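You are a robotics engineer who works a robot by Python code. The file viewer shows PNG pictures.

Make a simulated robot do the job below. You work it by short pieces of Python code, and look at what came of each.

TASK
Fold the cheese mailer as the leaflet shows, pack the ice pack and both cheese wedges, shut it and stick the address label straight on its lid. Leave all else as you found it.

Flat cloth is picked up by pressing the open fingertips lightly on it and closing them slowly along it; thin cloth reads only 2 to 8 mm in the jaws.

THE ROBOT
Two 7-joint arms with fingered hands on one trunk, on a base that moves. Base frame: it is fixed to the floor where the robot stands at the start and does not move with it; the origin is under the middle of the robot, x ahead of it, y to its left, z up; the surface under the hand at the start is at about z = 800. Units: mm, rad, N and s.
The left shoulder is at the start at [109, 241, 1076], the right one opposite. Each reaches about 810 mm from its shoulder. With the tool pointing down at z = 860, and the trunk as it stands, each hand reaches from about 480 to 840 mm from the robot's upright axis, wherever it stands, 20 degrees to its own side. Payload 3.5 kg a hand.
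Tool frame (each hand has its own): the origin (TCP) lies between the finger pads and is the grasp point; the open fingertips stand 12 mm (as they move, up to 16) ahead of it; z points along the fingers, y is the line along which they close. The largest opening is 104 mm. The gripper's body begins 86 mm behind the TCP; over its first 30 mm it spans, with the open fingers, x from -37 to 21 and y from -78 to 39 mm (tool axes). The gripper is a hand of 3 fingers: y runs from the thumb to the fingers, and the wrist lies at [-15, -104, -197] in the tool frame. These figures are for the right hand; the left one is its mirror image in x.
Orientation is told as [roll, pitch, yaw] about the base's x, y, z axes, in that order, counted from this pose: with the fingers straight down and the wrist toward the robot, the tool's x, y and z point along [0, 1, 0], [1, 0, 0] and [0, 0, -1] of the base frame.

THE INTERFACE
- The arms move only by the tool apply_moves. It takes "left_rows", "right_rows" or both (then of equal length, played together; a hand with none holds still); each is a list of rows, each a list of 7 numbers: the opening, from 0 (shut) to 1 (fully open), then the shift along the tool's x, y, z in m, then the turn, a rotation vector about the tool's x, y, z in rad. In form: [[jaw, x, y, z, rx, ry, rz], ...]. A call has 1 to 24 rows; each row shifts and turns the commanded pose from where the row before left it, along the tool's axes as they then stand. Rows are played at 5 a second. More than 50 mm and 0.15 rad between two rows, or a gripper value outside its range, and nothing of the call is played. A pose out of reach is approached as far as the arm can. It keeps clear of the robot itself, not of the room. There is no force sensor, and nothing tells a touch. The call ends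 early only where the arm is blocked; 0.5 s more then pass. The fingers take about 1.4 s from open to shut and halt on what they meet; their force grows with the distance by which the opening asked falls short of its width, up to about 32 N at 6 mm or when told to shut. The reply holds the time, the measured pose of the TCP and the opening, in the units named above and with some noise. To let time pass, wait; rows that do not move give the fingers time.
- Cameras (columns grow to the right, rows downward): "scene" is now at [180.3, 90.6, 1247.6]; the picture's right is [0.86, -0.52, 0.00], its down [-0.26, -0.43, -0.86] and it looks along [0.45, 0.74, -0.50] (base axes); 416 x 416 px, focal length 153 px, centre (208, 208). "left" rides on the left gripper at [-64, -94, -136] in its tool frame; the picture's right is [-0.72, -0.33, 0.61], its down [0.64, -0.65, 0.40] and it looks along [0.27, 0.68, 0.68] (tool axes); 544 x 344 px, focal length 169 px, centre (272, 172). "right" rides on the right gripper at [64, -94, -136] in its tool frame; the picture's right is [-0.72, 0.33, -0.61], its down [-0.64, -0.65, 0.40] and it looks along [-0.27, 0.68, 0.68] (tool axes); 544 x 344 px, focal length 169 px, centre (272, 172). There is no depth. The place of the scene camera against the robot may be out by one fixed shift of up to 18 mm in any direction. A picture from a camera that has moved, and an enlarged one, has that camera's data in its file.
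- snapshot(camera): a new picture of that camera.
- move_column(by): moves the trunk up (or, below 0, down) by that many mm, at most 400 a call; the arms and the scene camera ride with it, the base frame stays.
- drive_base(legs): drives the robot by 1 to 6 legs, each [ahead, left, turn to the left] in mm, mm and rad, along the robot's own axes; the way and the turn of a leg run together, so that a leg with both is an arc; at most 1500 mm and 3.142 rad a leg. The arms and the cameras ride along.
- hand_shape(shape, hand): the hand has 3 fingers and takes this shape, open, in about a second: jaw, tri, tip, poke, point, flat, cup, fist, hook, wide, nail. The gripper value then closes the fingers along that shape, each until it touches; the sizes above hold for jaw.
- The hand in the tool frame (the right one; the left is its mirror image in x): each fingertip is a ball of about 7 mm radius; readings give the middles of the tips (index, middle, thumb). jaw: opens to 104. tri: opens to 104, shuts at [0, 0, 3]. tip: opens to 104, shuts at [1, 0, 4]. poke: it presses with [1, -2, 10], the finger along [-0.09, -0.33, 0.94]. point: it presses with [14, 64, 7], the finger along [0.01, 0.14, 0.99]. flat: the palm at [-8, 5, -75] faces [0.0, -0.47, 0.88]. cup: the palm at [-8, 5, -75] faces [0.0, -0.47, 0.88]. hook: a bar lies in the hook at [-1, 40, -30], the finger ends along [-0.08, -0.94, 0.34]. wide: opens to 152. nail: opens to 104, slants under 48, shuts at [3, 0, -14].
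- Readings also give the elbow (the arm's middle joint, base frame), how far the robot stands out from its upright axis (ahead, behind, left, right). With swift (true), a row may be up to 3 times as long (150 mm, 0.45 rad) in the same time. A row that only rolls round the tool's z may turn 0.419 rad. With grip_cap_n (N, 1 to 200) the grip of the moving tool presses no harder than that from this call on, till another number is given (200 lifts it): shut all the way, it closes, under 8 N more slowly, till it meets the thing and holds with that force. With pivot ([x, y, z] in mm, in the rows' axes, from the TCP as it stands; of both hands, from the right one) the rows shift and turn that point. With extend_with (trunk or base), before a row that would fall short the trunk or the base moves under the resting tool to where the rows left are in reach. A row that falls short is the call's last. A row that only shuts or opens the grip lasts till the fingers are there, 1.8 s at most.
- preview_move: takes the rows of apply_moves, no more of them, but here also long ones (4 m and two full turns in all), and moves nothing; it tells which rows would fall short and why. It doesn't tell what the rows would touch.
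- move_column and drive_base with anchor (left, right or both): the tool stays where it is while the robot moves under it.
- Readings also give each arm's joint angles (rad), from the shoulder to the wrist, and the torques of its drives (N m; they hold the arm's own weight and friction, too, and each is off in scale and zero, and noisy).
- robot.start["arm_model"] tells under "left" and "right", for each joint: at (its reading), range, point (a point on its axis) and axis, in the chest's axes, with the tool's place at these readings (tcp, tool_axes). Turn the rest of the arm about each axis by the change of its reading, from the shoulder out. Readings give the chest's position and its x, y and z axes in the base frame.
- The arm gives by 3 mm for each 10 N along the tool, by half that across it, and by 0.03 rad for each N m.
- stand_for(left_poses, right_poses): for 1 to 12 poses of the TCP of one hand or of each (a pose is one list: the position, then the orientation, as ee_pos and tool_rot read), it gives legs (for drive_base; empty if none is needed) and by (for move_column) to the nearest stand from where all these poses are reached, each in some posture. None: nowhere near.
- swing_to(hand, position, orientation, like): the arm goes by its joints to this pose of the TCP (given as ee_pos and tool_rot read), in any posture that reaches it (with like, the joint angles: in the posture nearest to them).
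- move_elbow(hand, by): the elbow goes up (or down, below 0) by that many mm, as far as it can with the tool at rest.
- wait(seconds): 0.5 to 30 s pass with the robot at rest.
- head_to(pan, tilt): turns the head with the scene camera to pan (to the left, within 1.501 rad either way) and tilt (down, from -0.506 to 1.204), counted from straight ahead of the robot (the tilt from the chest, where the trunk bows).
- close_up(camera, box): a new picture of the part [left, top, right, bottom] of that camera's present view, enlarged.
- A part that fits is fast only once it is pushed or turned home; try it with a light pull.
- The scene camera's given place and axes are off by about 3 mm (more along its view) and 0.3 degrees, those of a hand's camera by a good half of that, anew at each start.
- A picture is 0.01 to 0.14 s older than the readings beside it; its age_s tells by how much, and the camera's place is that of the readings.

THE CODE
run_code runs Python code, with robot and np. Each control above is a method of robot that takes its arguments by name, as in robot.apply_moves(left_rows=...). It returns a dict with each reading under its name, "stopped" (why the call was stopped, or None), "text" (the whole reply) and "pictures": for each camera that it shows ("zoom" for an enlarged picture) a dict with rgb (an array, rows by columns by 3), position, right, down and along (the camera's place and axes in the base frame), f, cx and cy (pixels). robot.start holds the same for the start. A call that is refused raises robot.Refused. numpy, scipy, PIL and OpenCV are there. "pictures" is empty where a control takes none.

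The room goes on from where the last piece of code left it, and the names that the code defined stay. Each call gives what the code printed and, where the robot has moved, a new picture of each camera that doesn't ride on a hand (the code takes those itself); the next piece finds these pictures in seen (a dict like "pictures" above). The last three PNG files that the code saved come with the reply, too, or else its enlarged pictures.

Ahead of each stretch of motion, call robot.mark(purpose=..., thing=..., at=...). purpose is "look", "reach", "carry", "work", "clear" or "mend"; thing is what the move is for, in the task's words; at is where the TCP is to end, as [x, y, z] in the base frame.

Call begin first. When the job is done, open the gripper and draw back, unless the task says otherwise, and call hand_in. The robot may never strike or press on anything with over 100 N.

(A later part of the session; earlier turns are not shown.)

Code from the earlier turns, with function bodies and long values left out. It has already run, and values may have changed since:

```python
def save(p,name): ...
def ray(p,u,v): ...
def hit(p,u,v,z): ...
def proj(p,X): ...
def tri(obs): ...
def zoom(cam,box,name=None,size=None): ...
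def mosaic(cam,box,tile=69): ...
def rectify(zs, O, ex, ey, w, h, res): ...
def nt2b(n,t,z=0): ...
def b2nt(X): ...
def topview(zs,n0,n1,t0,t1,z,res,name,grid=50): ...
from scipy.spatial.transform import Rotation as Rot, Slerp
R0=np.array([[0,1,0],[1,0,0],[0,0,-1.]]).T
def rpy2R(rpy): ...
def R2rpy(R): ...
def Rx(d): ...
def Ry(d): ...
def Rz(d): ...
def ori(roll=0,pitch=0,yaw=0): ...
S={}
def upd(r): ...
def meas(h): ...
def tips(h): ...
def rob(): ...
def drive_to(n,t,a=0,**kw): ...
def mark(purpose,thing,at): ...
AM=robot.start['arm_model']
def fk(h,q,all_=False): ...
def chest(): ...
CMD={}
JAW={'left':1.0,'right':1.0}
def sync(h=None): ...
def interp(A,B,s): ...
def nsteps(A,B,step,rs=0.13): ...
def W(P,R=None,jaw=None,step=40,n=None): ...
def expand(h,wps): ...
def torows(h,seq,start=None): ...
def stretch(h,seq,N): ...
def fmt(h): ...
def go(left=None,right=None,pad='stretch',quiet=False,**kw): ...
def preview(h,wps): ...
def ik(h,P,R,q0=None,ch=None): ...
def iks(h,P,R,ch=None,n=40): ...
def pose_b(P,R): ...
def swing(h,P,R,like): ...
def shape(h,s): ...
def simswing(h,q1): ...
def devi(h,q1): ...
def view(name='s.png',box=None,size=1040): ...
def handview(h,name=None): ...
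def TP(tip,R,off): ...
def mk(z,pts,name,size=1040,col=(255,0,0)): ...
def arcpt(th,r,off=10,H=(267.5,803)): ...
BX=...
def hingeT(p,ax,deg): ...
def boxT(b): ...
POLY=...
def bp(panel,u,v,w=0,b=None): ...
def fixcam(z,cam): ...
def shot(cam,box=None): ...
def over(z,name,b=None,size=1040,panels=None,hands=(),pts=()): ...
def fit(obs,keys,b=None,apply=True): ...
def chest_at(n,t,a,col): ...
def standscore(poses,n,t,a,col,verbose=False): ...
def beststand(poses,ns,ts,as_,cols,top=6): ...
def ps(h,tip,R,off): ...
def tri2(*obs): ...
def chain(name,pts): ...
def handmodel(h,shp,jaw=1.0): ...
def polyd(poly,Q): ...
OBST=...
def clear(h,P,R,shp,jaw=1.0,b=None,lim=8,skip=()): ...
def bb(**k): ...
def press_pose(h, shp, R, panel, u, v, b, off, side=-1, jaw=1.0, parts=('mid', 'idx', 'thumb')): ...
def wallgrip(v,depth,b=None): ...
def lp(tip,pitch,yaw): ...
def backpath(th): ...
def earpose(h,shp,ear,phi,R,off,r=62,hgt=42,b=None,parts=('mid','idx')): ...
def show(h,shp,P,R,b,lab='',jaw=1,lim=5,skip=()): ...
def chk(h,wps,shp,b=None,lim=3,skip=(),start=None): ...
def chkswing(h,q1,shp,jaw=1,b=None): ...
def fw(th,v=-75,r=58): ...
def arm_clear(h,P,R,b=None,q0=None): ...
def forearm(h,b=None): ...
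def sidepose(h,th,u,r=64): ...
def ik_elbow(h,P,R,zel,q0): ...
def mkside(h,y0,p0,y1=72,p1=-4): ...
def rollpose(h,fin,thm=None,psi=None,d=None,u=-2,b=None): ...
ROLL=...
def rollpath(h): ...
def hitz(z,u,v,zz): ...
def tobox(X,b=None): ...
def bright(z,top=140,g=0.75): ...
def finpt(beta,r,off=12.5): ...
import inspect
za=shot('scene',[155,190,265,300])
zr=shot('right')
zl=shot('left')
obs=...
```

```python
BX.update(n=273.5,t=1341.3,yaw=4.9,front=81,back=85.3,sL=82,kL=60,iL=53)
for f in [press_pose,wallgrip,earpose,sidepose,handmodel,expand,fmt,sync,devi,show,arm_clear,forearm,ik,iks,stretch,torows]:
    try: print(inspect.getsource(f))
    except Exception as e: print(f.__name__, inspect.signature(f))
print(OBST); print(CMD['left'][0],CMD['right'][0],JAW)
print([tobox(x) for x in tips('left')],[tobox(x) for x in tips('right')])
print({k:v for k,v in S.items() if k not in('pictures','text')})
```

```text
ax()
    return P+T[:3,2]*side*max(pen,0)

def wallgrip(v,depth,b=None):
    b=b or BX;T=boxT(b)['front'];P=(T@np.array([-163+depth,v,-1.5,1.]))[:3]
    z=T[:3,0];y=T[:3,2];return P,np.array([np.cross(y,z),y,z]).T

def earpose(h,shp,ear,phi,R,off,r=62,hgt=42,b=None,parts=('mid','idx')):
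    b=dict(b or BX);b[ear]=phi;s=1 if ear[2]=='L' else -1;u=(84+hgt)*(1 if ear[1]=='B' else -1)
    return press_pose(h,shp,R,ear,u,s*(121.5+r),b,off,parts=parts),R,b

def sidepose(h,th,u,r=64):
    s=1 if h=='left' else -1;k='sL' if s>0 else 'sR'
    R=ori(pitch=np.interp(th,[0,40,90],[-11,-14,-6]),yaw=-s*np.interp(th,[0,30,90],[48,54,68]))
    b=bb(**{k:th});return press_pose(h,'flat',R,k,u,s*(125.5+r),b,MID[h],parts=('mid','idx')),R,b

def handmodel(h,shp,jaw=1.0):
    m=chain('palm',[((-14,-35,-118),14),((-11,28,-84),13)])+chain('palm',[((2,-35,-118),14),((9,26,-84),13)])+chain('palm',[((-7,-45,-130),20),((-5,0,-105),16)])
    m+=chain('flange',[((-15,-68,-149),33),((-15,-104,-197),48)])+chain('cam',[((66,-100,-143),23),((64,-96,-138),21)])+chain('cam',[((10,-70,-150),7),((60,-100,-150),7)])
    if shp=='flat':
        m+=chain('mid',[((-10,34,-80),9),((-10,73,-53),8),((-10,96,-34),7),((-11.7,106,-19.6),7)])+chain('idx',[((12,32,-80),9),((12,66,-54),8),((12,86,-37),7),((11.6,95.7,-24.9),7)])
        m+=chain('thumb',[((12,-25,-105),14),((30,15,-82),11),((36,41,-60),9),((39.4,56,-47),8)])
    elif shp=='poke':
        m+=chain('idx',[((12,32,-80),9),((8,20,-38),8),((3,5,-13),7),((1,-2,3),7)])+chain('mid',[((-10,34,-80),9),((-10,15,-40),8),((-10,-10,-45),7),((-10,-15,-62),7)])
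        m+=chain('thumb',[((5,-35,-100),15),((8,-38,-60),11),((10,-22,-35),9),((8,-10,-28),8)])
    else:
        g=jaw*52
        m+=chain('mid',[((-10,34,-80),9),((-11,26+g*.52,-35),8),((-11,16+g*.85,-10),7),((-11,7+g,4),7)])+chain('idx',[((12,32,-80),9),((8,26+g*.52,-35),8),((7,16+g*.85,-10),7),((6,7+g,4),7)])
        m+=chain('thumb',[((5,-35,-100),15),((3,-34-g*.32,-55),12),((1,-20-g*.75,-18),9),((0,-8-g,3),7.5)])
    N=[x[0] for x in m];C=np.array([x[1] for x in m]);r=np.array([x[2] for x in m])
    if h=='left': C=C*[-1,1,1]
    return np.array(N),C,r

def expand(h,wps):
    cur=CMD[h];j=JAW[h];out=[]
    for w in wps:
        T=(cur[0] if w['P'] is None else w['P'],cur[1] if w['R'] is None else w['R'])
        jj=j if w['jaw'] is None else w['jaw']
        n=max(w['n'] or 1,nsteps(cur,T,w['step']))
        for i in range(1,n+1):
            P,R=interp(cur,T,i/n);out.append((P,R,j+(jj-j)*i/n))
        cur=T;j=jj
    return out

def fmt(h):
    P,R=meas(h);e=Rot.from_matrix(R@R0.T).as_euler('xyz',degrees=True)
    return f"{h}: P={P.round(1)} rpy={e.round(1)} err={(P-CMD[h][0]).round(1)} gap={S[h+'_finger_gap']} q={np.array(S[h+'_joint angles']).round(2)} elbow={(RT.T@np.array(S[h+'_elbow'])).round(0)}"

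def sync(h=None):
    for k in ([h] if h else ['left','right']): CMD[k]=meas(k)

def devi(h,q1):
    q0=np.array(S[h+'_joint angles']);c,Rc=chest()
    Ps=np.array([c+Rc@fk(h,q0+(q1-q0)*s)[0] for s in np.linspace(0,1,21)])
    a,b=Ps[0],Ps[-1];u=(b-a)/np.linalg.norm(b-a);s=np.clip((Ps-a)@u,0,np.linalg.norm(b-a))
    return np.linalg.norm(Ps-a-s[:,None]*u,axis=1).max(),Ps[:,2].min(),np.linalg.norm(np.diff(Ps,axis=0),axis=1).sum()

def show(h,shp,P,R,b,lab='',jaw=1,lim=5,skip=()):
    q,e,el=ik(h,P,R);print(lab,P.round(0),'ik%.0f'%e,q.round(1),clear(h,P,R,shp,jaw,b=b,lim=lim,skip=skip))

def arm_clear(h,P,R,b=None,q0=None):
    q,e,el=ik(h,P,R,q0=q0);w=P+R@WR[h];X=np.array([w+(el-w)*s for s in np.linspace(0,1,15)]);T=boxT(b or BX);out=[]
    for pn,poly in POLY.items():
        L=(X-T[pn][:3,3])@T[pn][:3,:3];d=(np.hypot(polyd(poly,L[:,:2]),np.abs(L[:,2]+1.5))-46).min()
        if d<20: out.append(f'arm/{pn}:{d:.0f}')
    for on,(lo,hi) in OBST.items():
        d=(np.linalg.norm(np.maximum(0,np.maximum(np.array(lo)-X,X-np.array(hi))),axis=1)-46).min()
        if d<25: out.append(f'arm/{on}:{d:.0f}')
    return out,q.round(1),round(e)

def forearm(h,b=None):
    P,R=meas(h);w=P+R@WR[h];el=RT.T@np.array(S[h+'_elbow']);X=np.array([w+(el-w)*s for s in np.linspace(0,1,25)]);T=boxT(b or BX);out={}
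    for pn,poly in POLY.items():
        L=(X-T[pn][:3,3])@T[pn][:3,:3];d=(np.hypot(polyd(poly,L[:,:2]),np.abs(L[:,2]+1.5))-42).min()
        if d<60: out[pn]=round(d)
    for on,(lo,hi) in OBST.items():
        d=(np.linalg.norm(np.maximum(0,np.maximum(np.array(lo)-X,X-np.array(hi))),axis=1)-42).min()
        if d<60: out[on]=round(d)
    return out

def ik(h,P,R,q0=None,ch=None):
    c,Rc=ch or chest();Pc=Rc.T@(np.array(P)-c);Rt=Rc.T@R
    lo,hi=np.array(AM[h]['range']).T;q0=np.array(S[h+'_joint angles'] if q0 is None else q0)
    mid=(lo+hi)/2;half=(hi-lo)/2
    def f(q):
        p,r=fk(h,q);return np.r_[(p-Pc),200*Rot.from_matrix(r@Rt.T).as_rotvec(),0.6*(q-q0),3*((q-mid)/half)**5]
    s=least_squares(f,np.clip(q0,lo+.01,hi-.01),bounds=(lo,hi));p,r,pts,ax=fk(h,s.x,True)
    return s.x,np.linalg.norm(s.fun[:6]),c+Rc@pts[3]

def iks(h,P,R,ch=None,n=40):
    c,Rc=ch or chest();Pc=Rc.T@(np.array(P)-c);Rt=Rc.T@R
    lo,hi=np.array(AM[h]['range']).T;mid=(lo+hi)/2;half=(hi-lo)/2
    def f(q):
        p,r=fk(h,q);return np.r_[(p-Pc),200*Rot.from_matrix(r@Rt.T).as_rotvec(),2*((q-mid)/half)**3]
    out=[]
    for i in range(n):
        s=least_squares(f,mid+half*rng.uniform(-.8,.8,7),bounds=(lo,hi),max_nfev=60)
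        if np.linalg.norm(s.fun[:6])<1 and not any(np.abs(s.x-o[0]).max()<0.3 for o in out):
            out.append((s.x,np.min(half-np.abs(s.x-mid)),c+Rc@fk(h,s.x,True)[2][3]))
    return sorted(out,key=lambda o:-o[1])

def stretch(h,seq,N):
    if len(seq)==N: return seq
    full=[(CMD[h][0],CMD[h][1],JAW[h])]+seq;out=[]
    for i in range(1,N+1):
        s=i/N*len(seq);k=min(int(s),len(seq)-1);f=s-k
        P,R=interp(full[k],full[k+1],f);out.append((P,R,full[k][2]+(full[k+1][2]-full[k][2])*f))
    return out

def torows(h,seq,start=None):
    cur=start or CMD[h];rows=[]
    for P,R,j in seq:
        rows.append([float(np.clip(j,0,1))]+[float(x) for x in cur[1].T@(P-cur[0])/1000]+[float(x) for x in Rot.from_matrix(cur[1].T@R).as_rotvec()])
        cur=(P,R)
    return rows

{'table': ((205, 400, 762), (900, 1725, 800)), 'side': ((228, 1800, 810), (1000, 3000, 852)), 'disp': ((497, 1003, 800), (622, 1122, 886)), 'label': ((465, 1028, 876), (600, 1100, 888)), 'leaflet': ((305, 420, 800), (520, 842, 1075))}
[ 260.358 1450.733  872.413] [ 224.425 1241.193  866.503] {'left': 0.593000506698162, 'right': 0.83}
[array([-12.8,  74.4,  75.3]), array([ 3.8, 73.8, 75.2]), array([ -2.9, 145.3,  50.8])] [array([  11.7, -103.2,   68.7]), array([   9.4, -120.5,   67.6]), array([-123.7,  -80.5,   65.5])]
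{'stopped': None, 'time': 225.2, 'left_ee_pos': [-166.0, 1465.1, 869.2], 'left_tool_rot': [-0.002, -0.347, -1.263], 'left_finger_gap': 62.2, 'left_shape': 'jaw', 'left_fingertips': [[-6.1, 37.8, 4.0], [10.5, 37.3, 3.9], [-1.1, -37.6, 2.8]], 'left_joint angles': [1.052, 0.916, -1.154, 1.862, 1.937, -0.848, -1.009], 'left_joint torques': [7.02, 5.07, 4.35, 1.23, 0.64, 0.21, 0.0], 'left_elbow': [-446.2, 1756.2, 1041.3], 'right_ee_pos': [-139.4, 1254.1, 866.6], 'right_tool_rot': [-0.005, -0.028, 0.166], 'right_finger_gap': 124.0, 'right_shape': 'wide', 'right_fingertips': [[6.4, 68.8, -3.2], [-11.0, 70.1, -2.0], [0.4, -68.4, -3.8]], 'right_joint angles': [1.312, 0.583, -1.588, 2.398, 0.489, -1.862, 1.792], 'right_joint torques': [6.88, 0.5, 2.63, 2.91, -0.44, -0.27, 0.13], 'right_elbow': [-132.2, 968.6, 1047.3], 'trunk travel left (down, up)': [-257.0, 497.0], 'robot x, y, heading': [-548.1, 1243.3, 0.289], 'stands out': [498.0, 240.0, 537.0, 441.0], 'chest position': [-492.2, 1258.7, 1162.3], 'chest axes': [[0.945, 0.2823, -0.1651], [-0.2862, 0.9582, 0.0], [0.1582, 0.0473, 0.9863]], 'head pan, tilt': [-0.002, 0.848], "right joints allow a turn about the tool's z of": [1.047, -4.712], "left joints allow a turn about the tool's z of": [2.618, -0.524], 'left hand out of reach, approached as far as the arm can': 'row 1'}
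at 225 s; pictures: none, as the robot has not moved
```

```python
def fgrip(v,depth,rel,b=None,dyaw=0):
    b=b or BX;T=boxT(b)['front'];P=(T@np.array([-163+depth,v,-1.5,1.]))[:3]
    R=ori(pitch=b['front']-90+rel,yaw=b['yaw']+dyaw)
    return P-R@np.array([0,-0.5,3.5]),R
for fr,rel in((81,0),(81,10),(81,18),(90,18),(90,24),(90,30)):
    b=bb(front=fr);P,R=fgrip(-32,42,rel,b);show('right','jaw',P,R,b,lab=f'{fr} {rel}',jaw=0.03)
    print(np.array(AM['right']['range']).round(2).tolist() if fr==81 and rel==0 else '',arm_clear('right',P,R,b))
P,R=fgrip(-32,42,15)
P1=bp('base',-72,-70,62);R1=ori(pitch=1,yaw=-1)
wps=[W(P1,R1,jaw=0.6,step=15),W(P,R,jaw=0.25,step=15)]
preview('right',wps+[W(*fgrip(-32,42,22,bb(front=90)))])
for s in expand('right',wps): print(tobox(s[0]),round(s[2],2),clear('right',s[0],s[1],'jaw',s[2]*152/104,lim=8))
```

```text
81 0 [ 185. 1302.  843.] ik0 [ 1.6  0.3 -2.1  2.4  0.4 -1.8  2.2] thumb/front:0 mid/front:1 idx/front:1
[[-1.15, 2.97], [-0.4, 2.57], [-2.57, 2.57], [0.03, 2.51], [-2.86, 2.86], [-2.01, 2.01], [-3.0, 3.0]] ([], array([ 1.6,  0.3, -2.1,  2.4,  0.4, -1.8,  2.2]), 0)
81 10 [ 186. 1302.  843.] ik0 [ 1.6  0.3 -2.   2.4  0.6 -1.6  2. ] thumb/front:-0 mid/front:0 idx/front:0
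 ([], array([ 1.6,  0.3, -2. ,  2.4,  0.6, -1.6,  2. ]), 0)
81 18 [ 186. 1302.  843.] ik0 [ 1.6  0.4 -1.9  2.3  0.8 -1.5  1.9] thumb/front:-1 mid/front:-0 idx/front:-0
 ([], array([ 1.6,  0.4, -1.9,  2.3,  0.8, -1.5,  1.9]), 0)
90 18 [ 193. 1302.  843.] ik0 [ 1.6  0.4 -1.8  2.2  1.  -1.5  1.8] thumb/front:-1 mid/front:-0 idx/front:-0
 ([], array([ 1.6,  0.4, -1.8,  2.2,  1. , -1.5,  1.8]), 0)
90 24 [ 193. 1302.  843.] ik0 [ 1.6  0.4 -1.8  2.1  1.1 -1.4  1.7] thumb/front:-3 mid/front:-0 idx/front:-0
 ([], array([ 1.6,  0.4, -1.8,  2.1,  1.1, -1.4,  1.7]), 0)
90 30 [ 193. 1302.  843.] ik0 [ 1.6  0.4 -1.7  2.   1.2 -1.4  1.6] thumb/front:-7 mid/front:-1 idx/front:-1
 ([], array([ 1.6,  0.4, -1.7,  2. ,  1.2, -1.4,  1.6]), 0)
right every row is in reach
right fingertips at the last pose, as now bent (base frame): [[-129.0, 1333.0, 820.0], [-122.0, 1317.0, 819.0], [-246.0, 1280.0, 873.0]]
[-64.7 -82.8  62.8] 0.71 
[-72. -70.  62.] 0.6 
[-76.6 -60.5  56.4] 0.51 
[-81.2 -51.   50.9] 0.42 
[-85.8 -41.5  45.3] 0.34 
[-90.4 -32.   39.7] 0.25
at 225 s; pictures: scene
```

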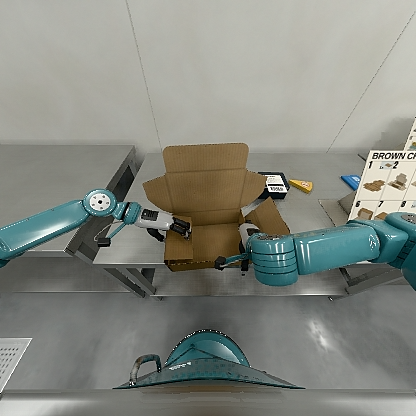

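```python
P,R=fgrip(-32,42,12)
mark('reach','front wall of the cheese mailer',P)
go(right=[W(P1,R1,jaw=0.6,step=20),W(P,R,jaw=0.2,step=15),W(P,R,jaw=0.0,n=1)],grip_cap_n=200)
print([tobox(x) for x in tips('right')])
arc=[W(*fgrip(-32,42,rel,bb(front=fr))) for fr,rel in((84,15),(87,18),(90,20))]
mark('work','front wall of the cheese mailer',arc[-1]['P'])
go(right=arc)
print([tobox(x) for x in tips('right')],fmt('left'))
za=shot('scene',[155,190,265,300]); over(za,'a.png',b=bb(front=90),hands=('left','right'))
zr=shot('right'); over(zr,'b.png',b=bb(front=90),hands=('left','right'),size=1088)
zl=shot('left',[200,70,420,310]); over(zl,'c.png',b=bb(front=90),hands=('left','right'),size=1000)
```

```text
right: P=[ 187.5 1303.2  842.6] rpy=[-0.2  2.6  4.7] err=[ 1.5  1.5 -0.2] gap=1.5 q=[ 1.28  0.42 -1.65  2.35  0.49 -1.81  1.73] elbow=[ 166. 1009. 1030.]
[array([-81.2, -25.4,  35. ]), array([-80.8, -40.7,  36.3]), array([-93.2, -29.4,  37.9])]
right: P=[ 193.2 1302.   844.8] rpy=[ 0.  19.4  5.2] err=[ 0.5 -0.2  1.7] gap=2.0 q=[ 1.31  0.43 -1.5   2.16  0.88 -1.7   1.56] elbow=[ 169. 1006. 1041.]
[array([-78.9, -25.4,  36.1]), array([-76.4, -40.6,  36.2]), array([-89.2, -31.5,  41.5])] left: P=[ 259.9 1451.5  869.3] rpy=[ -0.1 -19.9 -89. ] err=[-0.4  0.8 -3.1] gap=63.0 q=[ 1.05  0.92 -1.16  1.86  1.94 -0.85 -1.01] elbow=[  73. 1810. 1037.]
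at 230 s; pictures: scene, a.png, b.png, c.png
```

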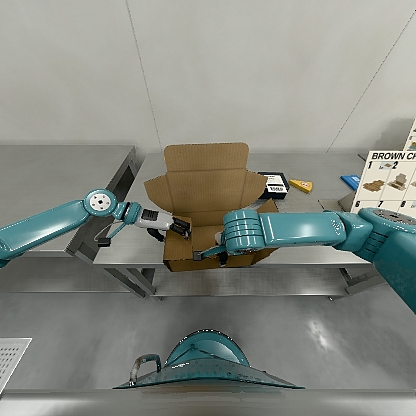

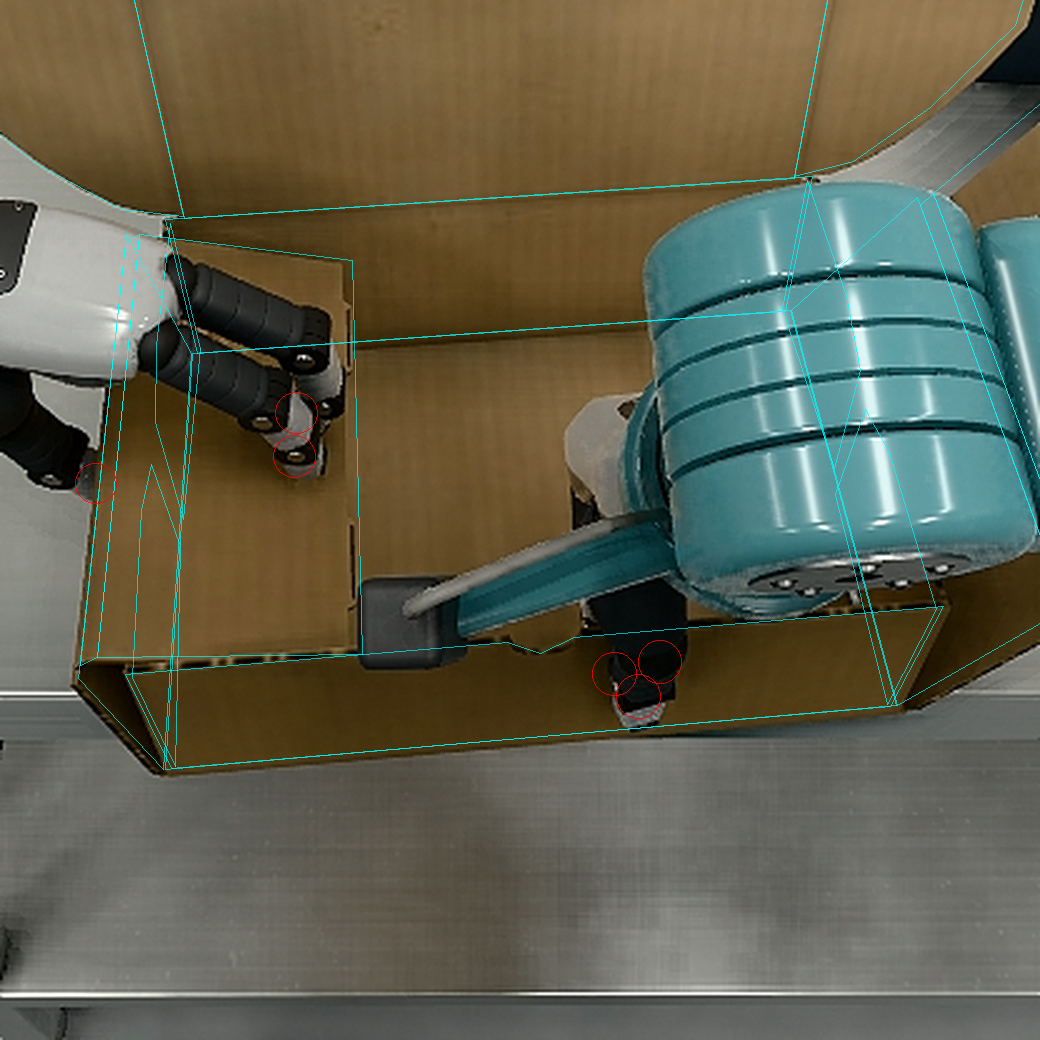

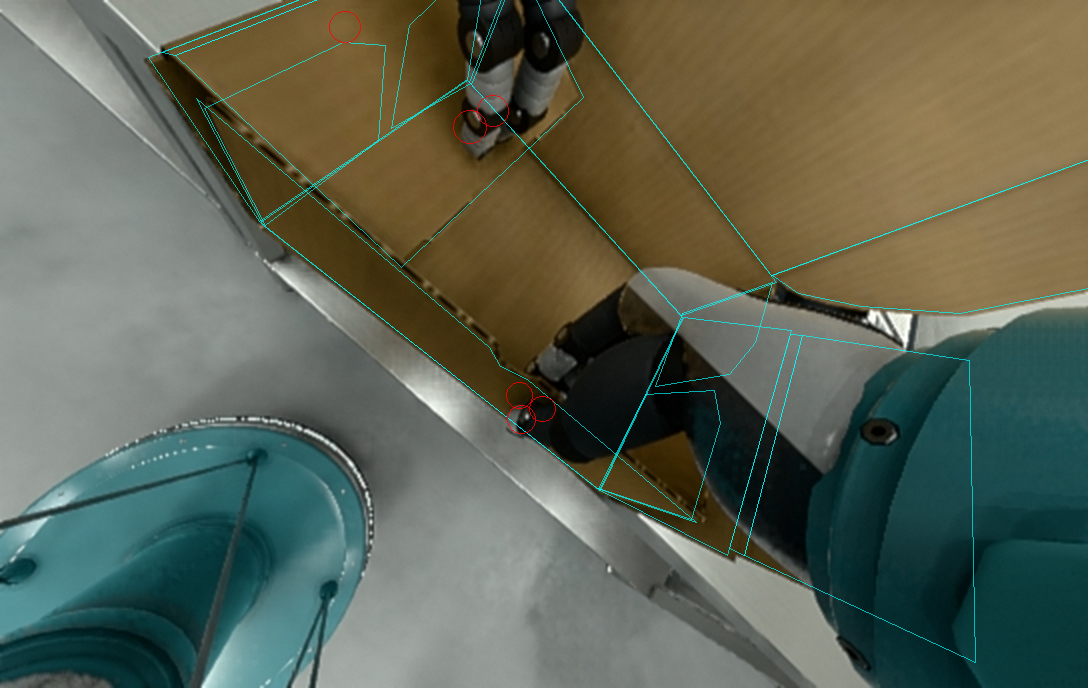

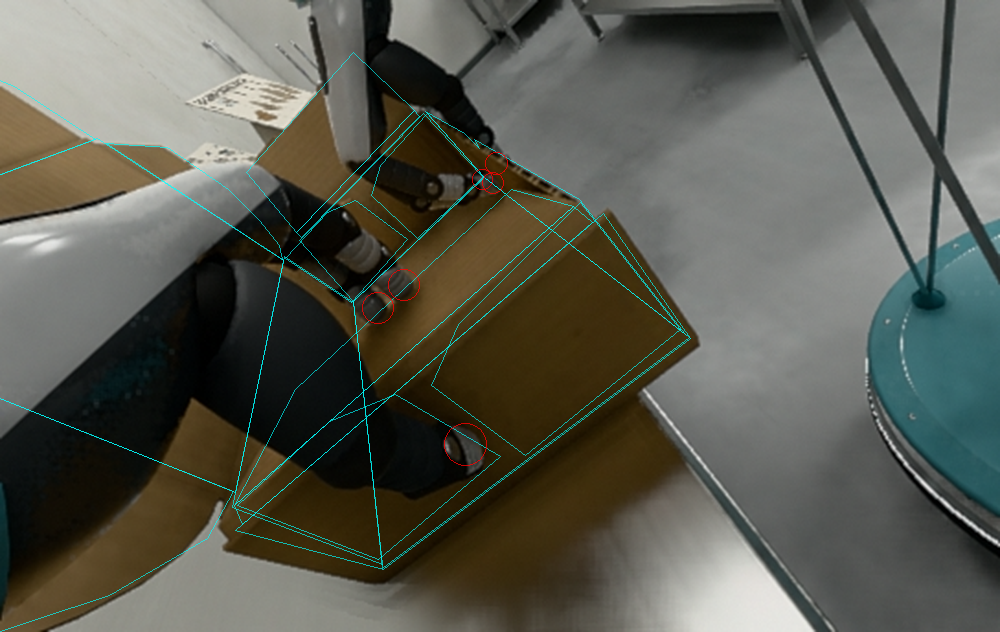

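```python
z1=shot('right',[60,0,260,150]); over(z1,'a.png',b=bb(front=90),panels=(),size=1200)
z2=shot('scene',[158,245,203,278]); over(z2,'b.png',panels=(),size=1080)
z3=shot('left',[290,110,370,170]); over(z3,'c.png',panels=(),size=960)
```

```text
at 230 s; pictures: a.png, b.png, c.png
```

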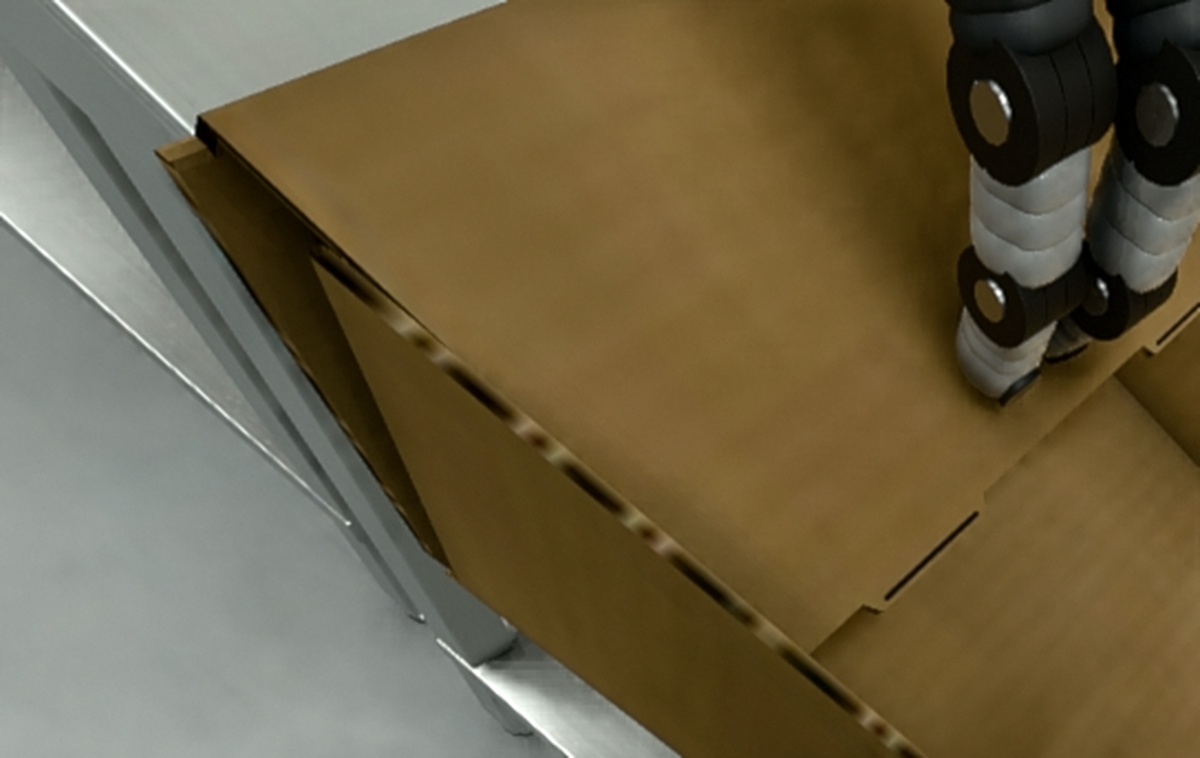

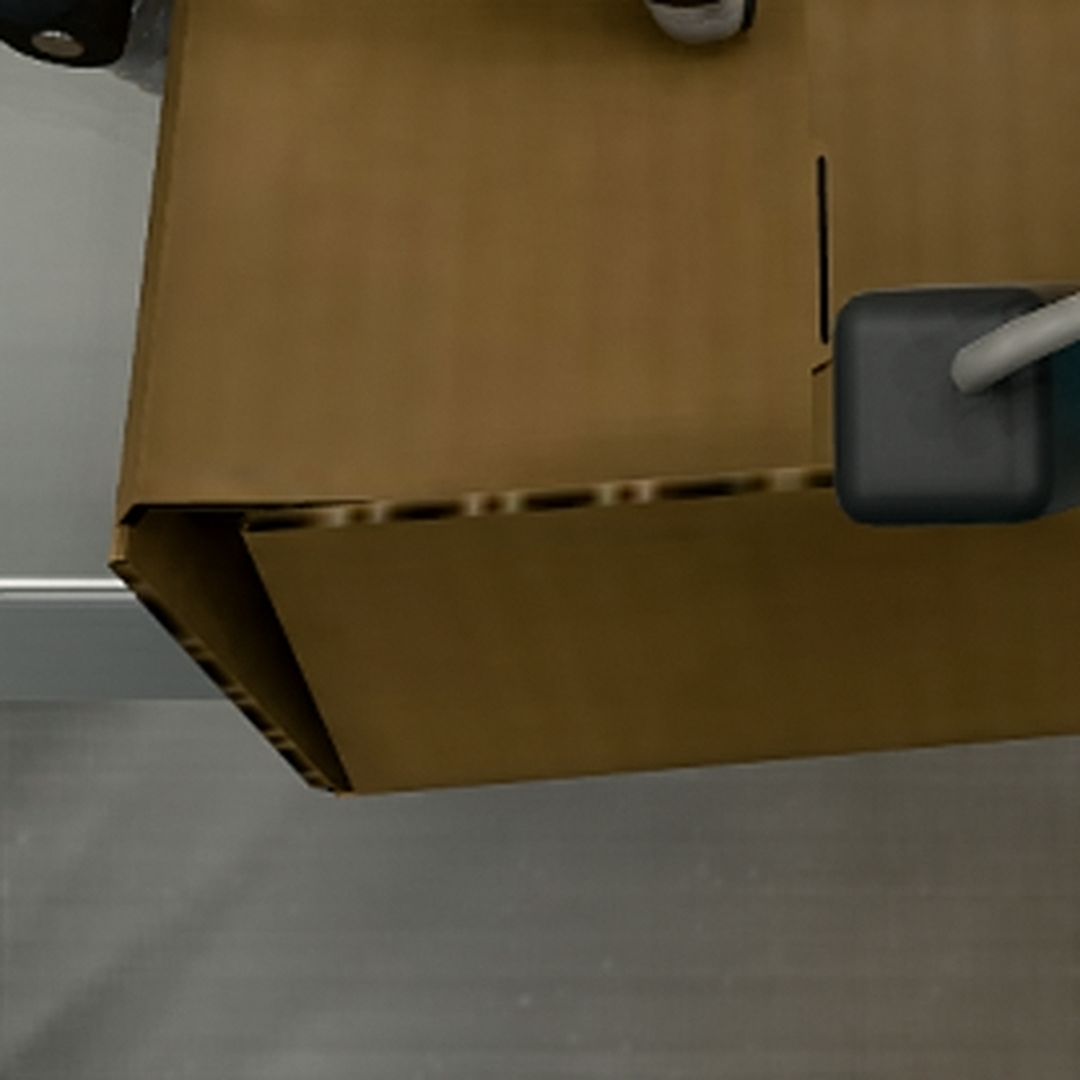

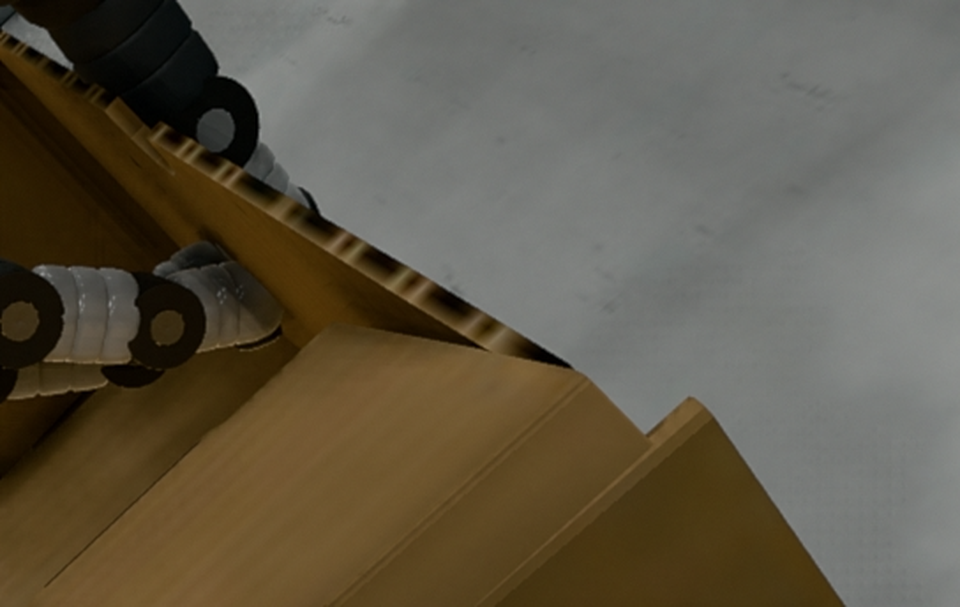

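```python
obs=[(z2,'front',(-163,123),(243,520)),(z2,'base',(-85.5,123),(352,793)),(z2,'sL',(-84,205.5),(126,556)),(z1,'front',(-163,123),(318,246)),(z1,'sL',(-84,205.5),(168,158)),(z1,'base',(-85.5,123),(452,572)),
(za,'back',(163,-123),(812,176)),(za,'back',(163,123),(160,221)),(za,'base',(-85.5,-123),(902,710)),(zr,'back',(163,-116),(772,280))]
BX.update(front=91)
fit(obs,['n','t','yaw','front','back','sL'],apply=False)
BX.update(t=1342.6,n=273.3)
print([tobox(x) for x in tips('left')],[tobox(x) for x in tips('right')])
for be,r,ht in ROLL[4:]:
    w=rollpose('left',finpt(be,r),(-11.5,ht));print(be,finpt(be,r).round(1),tobox(w['P']),round(w['jaw'],2),Rot.from_matrix(w['R']@R0.T).as_euler('xyz',degrees=True).round(1))
print(tobox(CMD['left'][0]))
```

```text
{'n': 273.0, 't': 1341.0, 'yaw': 5.0, 'front': 92.3, 'back': 85.9, 'sL': 82.2} resid mm [ 1.1 -0.5  1.7 -0.1  0.7 -0.6 -0.7 -0.2 -0.3 -0.6 -0.4  1.2  0.5  1.2
  2.   0.5 -3.1  0.5 -0.7 -2. ]
[array([-12.6,  73.2,  75.4]), array([ 4. , 72.6, 75.3]), array([ -2.8, 144. ,  50.9])] [array([-78.8, -26.8,  36.1]), array([-76.3, -42. ,  36.2]), array([-89.1, -32.8,  41.5])]
105 [57.4 77.8] [ -2.  104.6  68.8] 0.58 [  0.  -23.4 -85.1]
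120 [54.9 63.3] [ -2.  105.   60.4] 0.52 [ -0.  -15.4 -85.1]
135 [49.4 49.2] [ -2.  106.9  51.4] 0.45 [  0.   -7.7 -85.1]
150 [40.3 36.9] [ -2.  110.8  42. ] 0.35 [ -0.   -2.1 -85.1]
165 [28.1 27.2] [ -2.  116.6  33.1] 0.24 [  0.    1.1 -85.1]
178 [15.5 22.5] [ -2.  122.7  27.8] 0.12 [  0.    3.2 -85.1]
[ -3.7 108.8  69.4]
at 230 s; pictures: none, as the robot has not moved
```

```python
BX.update(t=1341.8,n=273.0,front=91)
def rp(h,be,r,ht,tw=-11.3,u=-2): return rollpose(h,finpt(be,r),(tw,ht),u=u)
w=[rp('left',105,55,48),rp('left',120,55,45),rp('left',135,56,41)]
mark('work','left inner side panel of the cheese mailer',w[-1]['P'])
Pr,Rr=CMD['right'];Rr2=ori(pitch=19,yaw=4.9)
go(left=w,right=[W(Pr,Rr2)])
print([tobox(x) for x in tips('left')],S['left_joint torques'])
z1=shot('right',[60,0,330,200]); over(z1,'a.png',b=bb(sL=90,kL=67,iL=68),panels=('iL','sL','front','base'),size=1080)
z2=shot('scene',[155,200,225,280]); over(z2,'b.png',b=bb(sL=90,kL=67,iL=68),panels=('iL','sL','back','base'),size=910)
```

```text
left: P=[ 261.3 1449.2  850.4] rpy=[ -0.1  -7.1 -85.2] err=[-0.6  1.2 -4. ] gap=37.5 q=[ 1.19  0.86 -1.31  1.92  1.62 -0.87 -0.64] elbow=[  97. 1799. 1053.]
right: P=[ 191.9 1301.   843.7] rpy=[-0.5 18.5  4.7] err=[-0.8 -1.2  0.6] gap=1.8 q=[ 1.3   0.44 -1.51  2.17  0.86 -1.7   1.57] elbow=[ 167. 1005. 1043.]
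[array([-7.2, 85.3, 47.5]), array([ 8. , 84.5, 46.4]), array([ -1. , 131.9,  41.8])] [7.27, -1.88, 3.9, 2.33, 1.12, 0.94, 0.12]
at 232 s; pictures: scene, a.png, b.png
```

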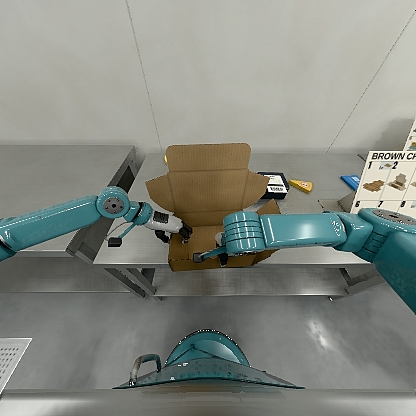

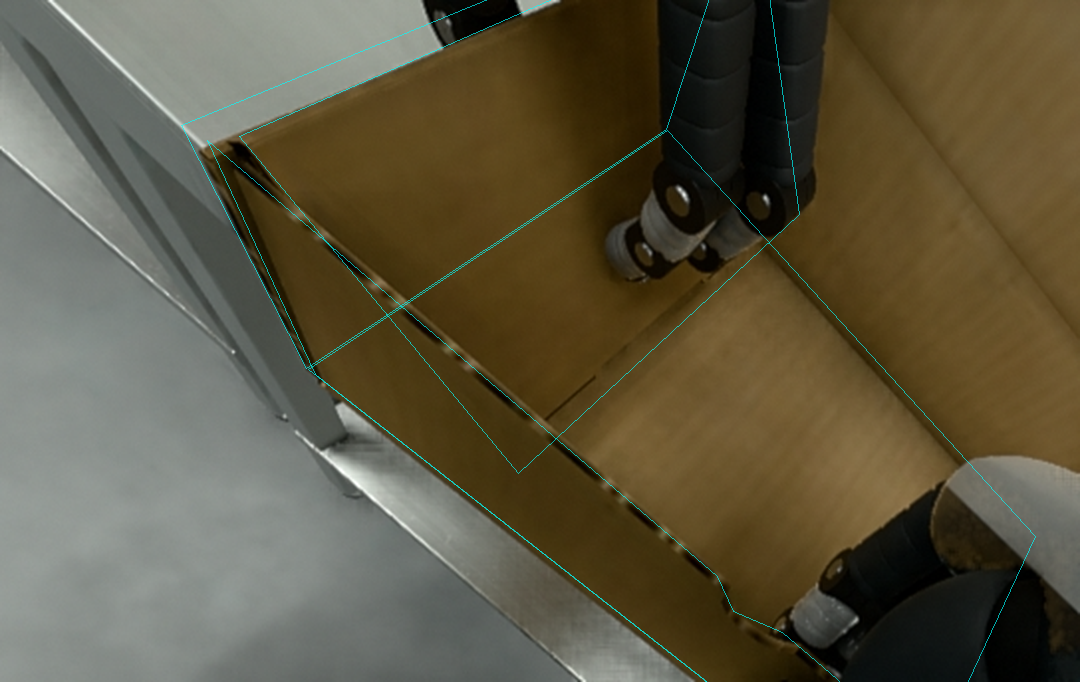

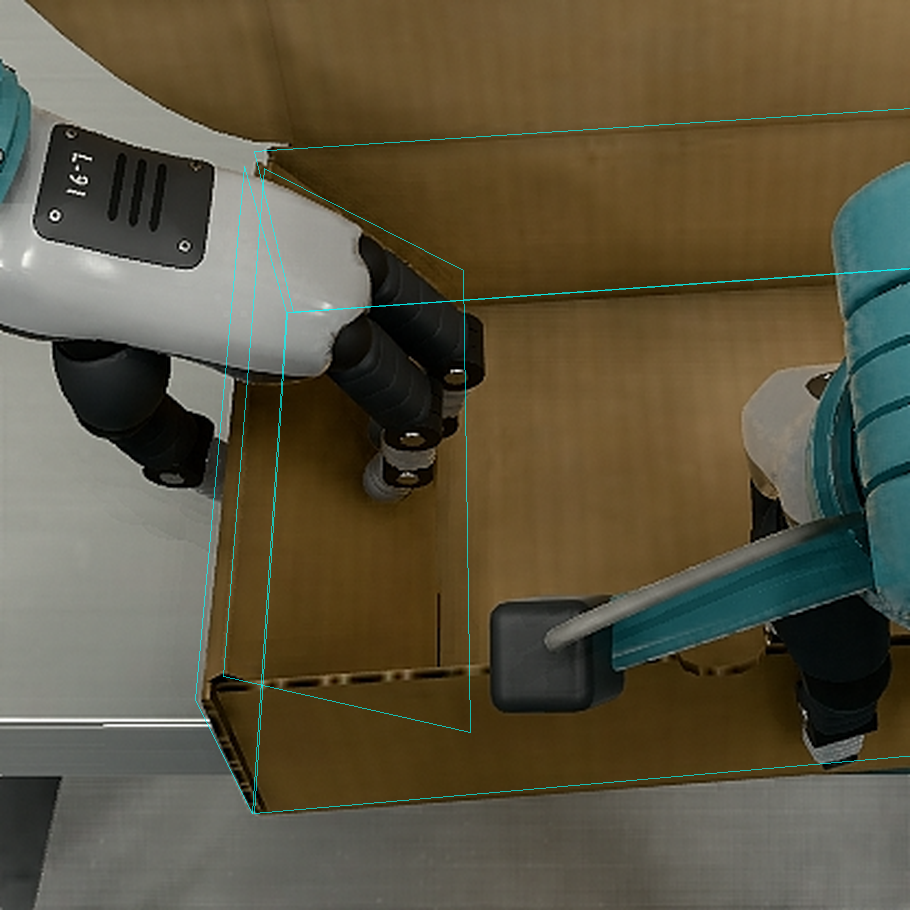

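```python
BX.update(t=1339.5)
w=[rp('left',152,57,34),rp('left',163,58,29)]
print([ (tobox(x['P']),round(x['jaw'],2)) for x in w])
go(left=w)
print([tobox(x) for x in tips('left')],S['left_joint torques'],fmt('right'))
z1=shot('right',[60,0,330,200]); over(z1,'a.png',b=bb(sL=90,kL=82,iL=83),panels=('iL','sL','front','base'),size=1080)
z2=shot('scene',[155,200,225,280]); over(z2,'b.png',b=bb(sL=90,kL=82,iL=83),panels=(),size=910)
```

```text
[(array([ -2. , 111.4,  40.8]), 0.34), (array([ -2. , 115.6,  34.2]), 0.25)]
left: P=[ 262.6 1456.5  835.3] rpy=[ -0.1   2.  -85. ] err=[ 1.4  2.  -1.9] gap=25.3 q=[ 1.25  0.81 -1.37  1.9   1.49 -0.98 -0.51] elbow=[ 112. 1789. 1057.]
[array([ -6.1, 106.3,  30.8]), array([ 10.1, 103.3,  30.7]), array([ -0.8, 130.7,  32.3])] [6.49, -3.41, 4.0, 2.4, 1.59, 1.2, 0.14] right: P=[ 191.5 1300.7  843. ] rpy=[-0.6 18.6  4.6] err=[-1.2 -1.5 -0.1] gap=1.8 q=[ 1.3   0.44 -1.51  2.17  0.85 -1.7   1.57] elbow=[ 167. 1007. 1044.]
at 233 s; pictures: scene, a.png, b.png
```

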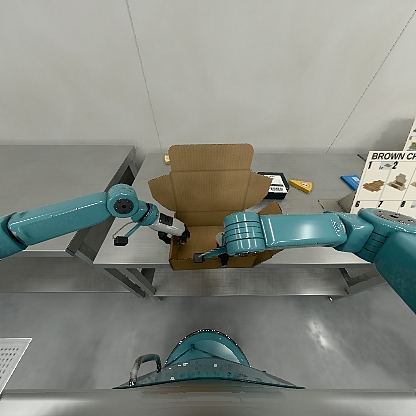

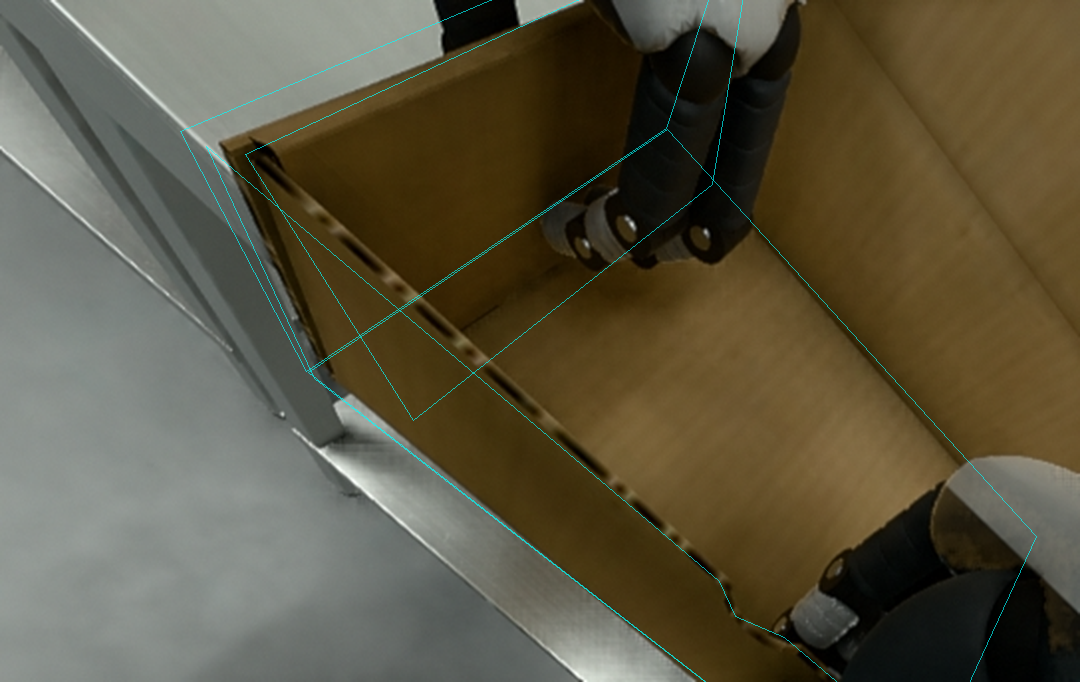

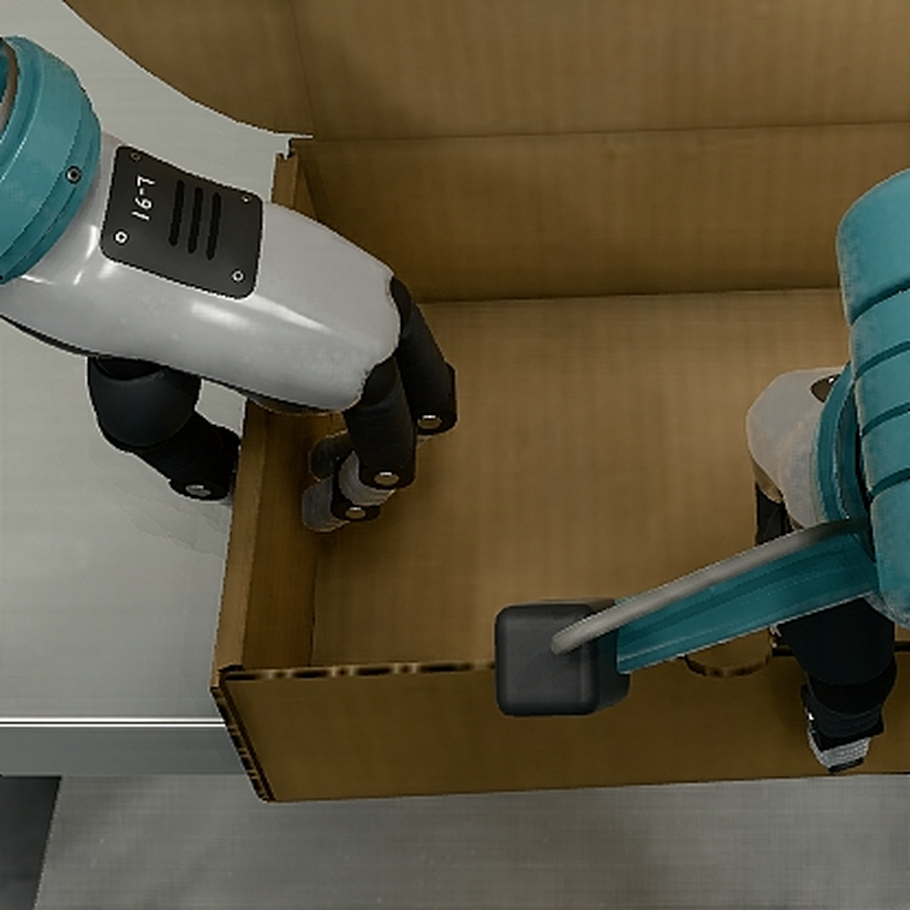

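```python
P,R=meas('left');P0,R0_=CMD['left']
go(left=[W(P0+np.array([0.5,3,-1]),ori(pitch=2,yaw=-86.5),jaw=0.0,n=2)])
print([tobox(x) for x in tips('left')],S['left_fingertips'],fmt('right'))
z1=shot('right',[110,10,270,130]); over(z1,'a.png',panels=(),size=1120)
z2=shot('scene',[155,190,265,300]); over(z2,'b.png',panels=(),size=1040)
z3=shot('left',[200,70,420,310]); over(z3,'c.png',panels=(),size=1000)
```

```text
left: P=[ 263.1 1457.1  835.2] rpy=[ -0.    2.4 -86.6] err=[ 1.5 -0.4 -1. ] gap=12.2 q=[ 1.25  0.8  -1.37  1.89  1.5  -0.99 -0.54] elbow=[ 112. 1785. 1059.]
[array([ -8. , 110.1,  31.6]), array([ 11. , 109. ,  31.4]), array([  0.5, 128. ,  31.6])] [[-8.0, 8.1, 0.3], [11.0, 8.8, 0.4], [0.0, -10.0, 1.0]] right: P=[ 191.3 1300.4  842.8] rpy=[-0.5 18.6  4.6] err=[-1.4 -1.9 -0.3] gap=1.7 q=[ 1.3   0.44 -1.51  2.17  0.85 -1.7   1.58] elbow=[ 167. 1007. 1044.]
at 234 s; pictures: scene, a.png, b.png, c.png
```

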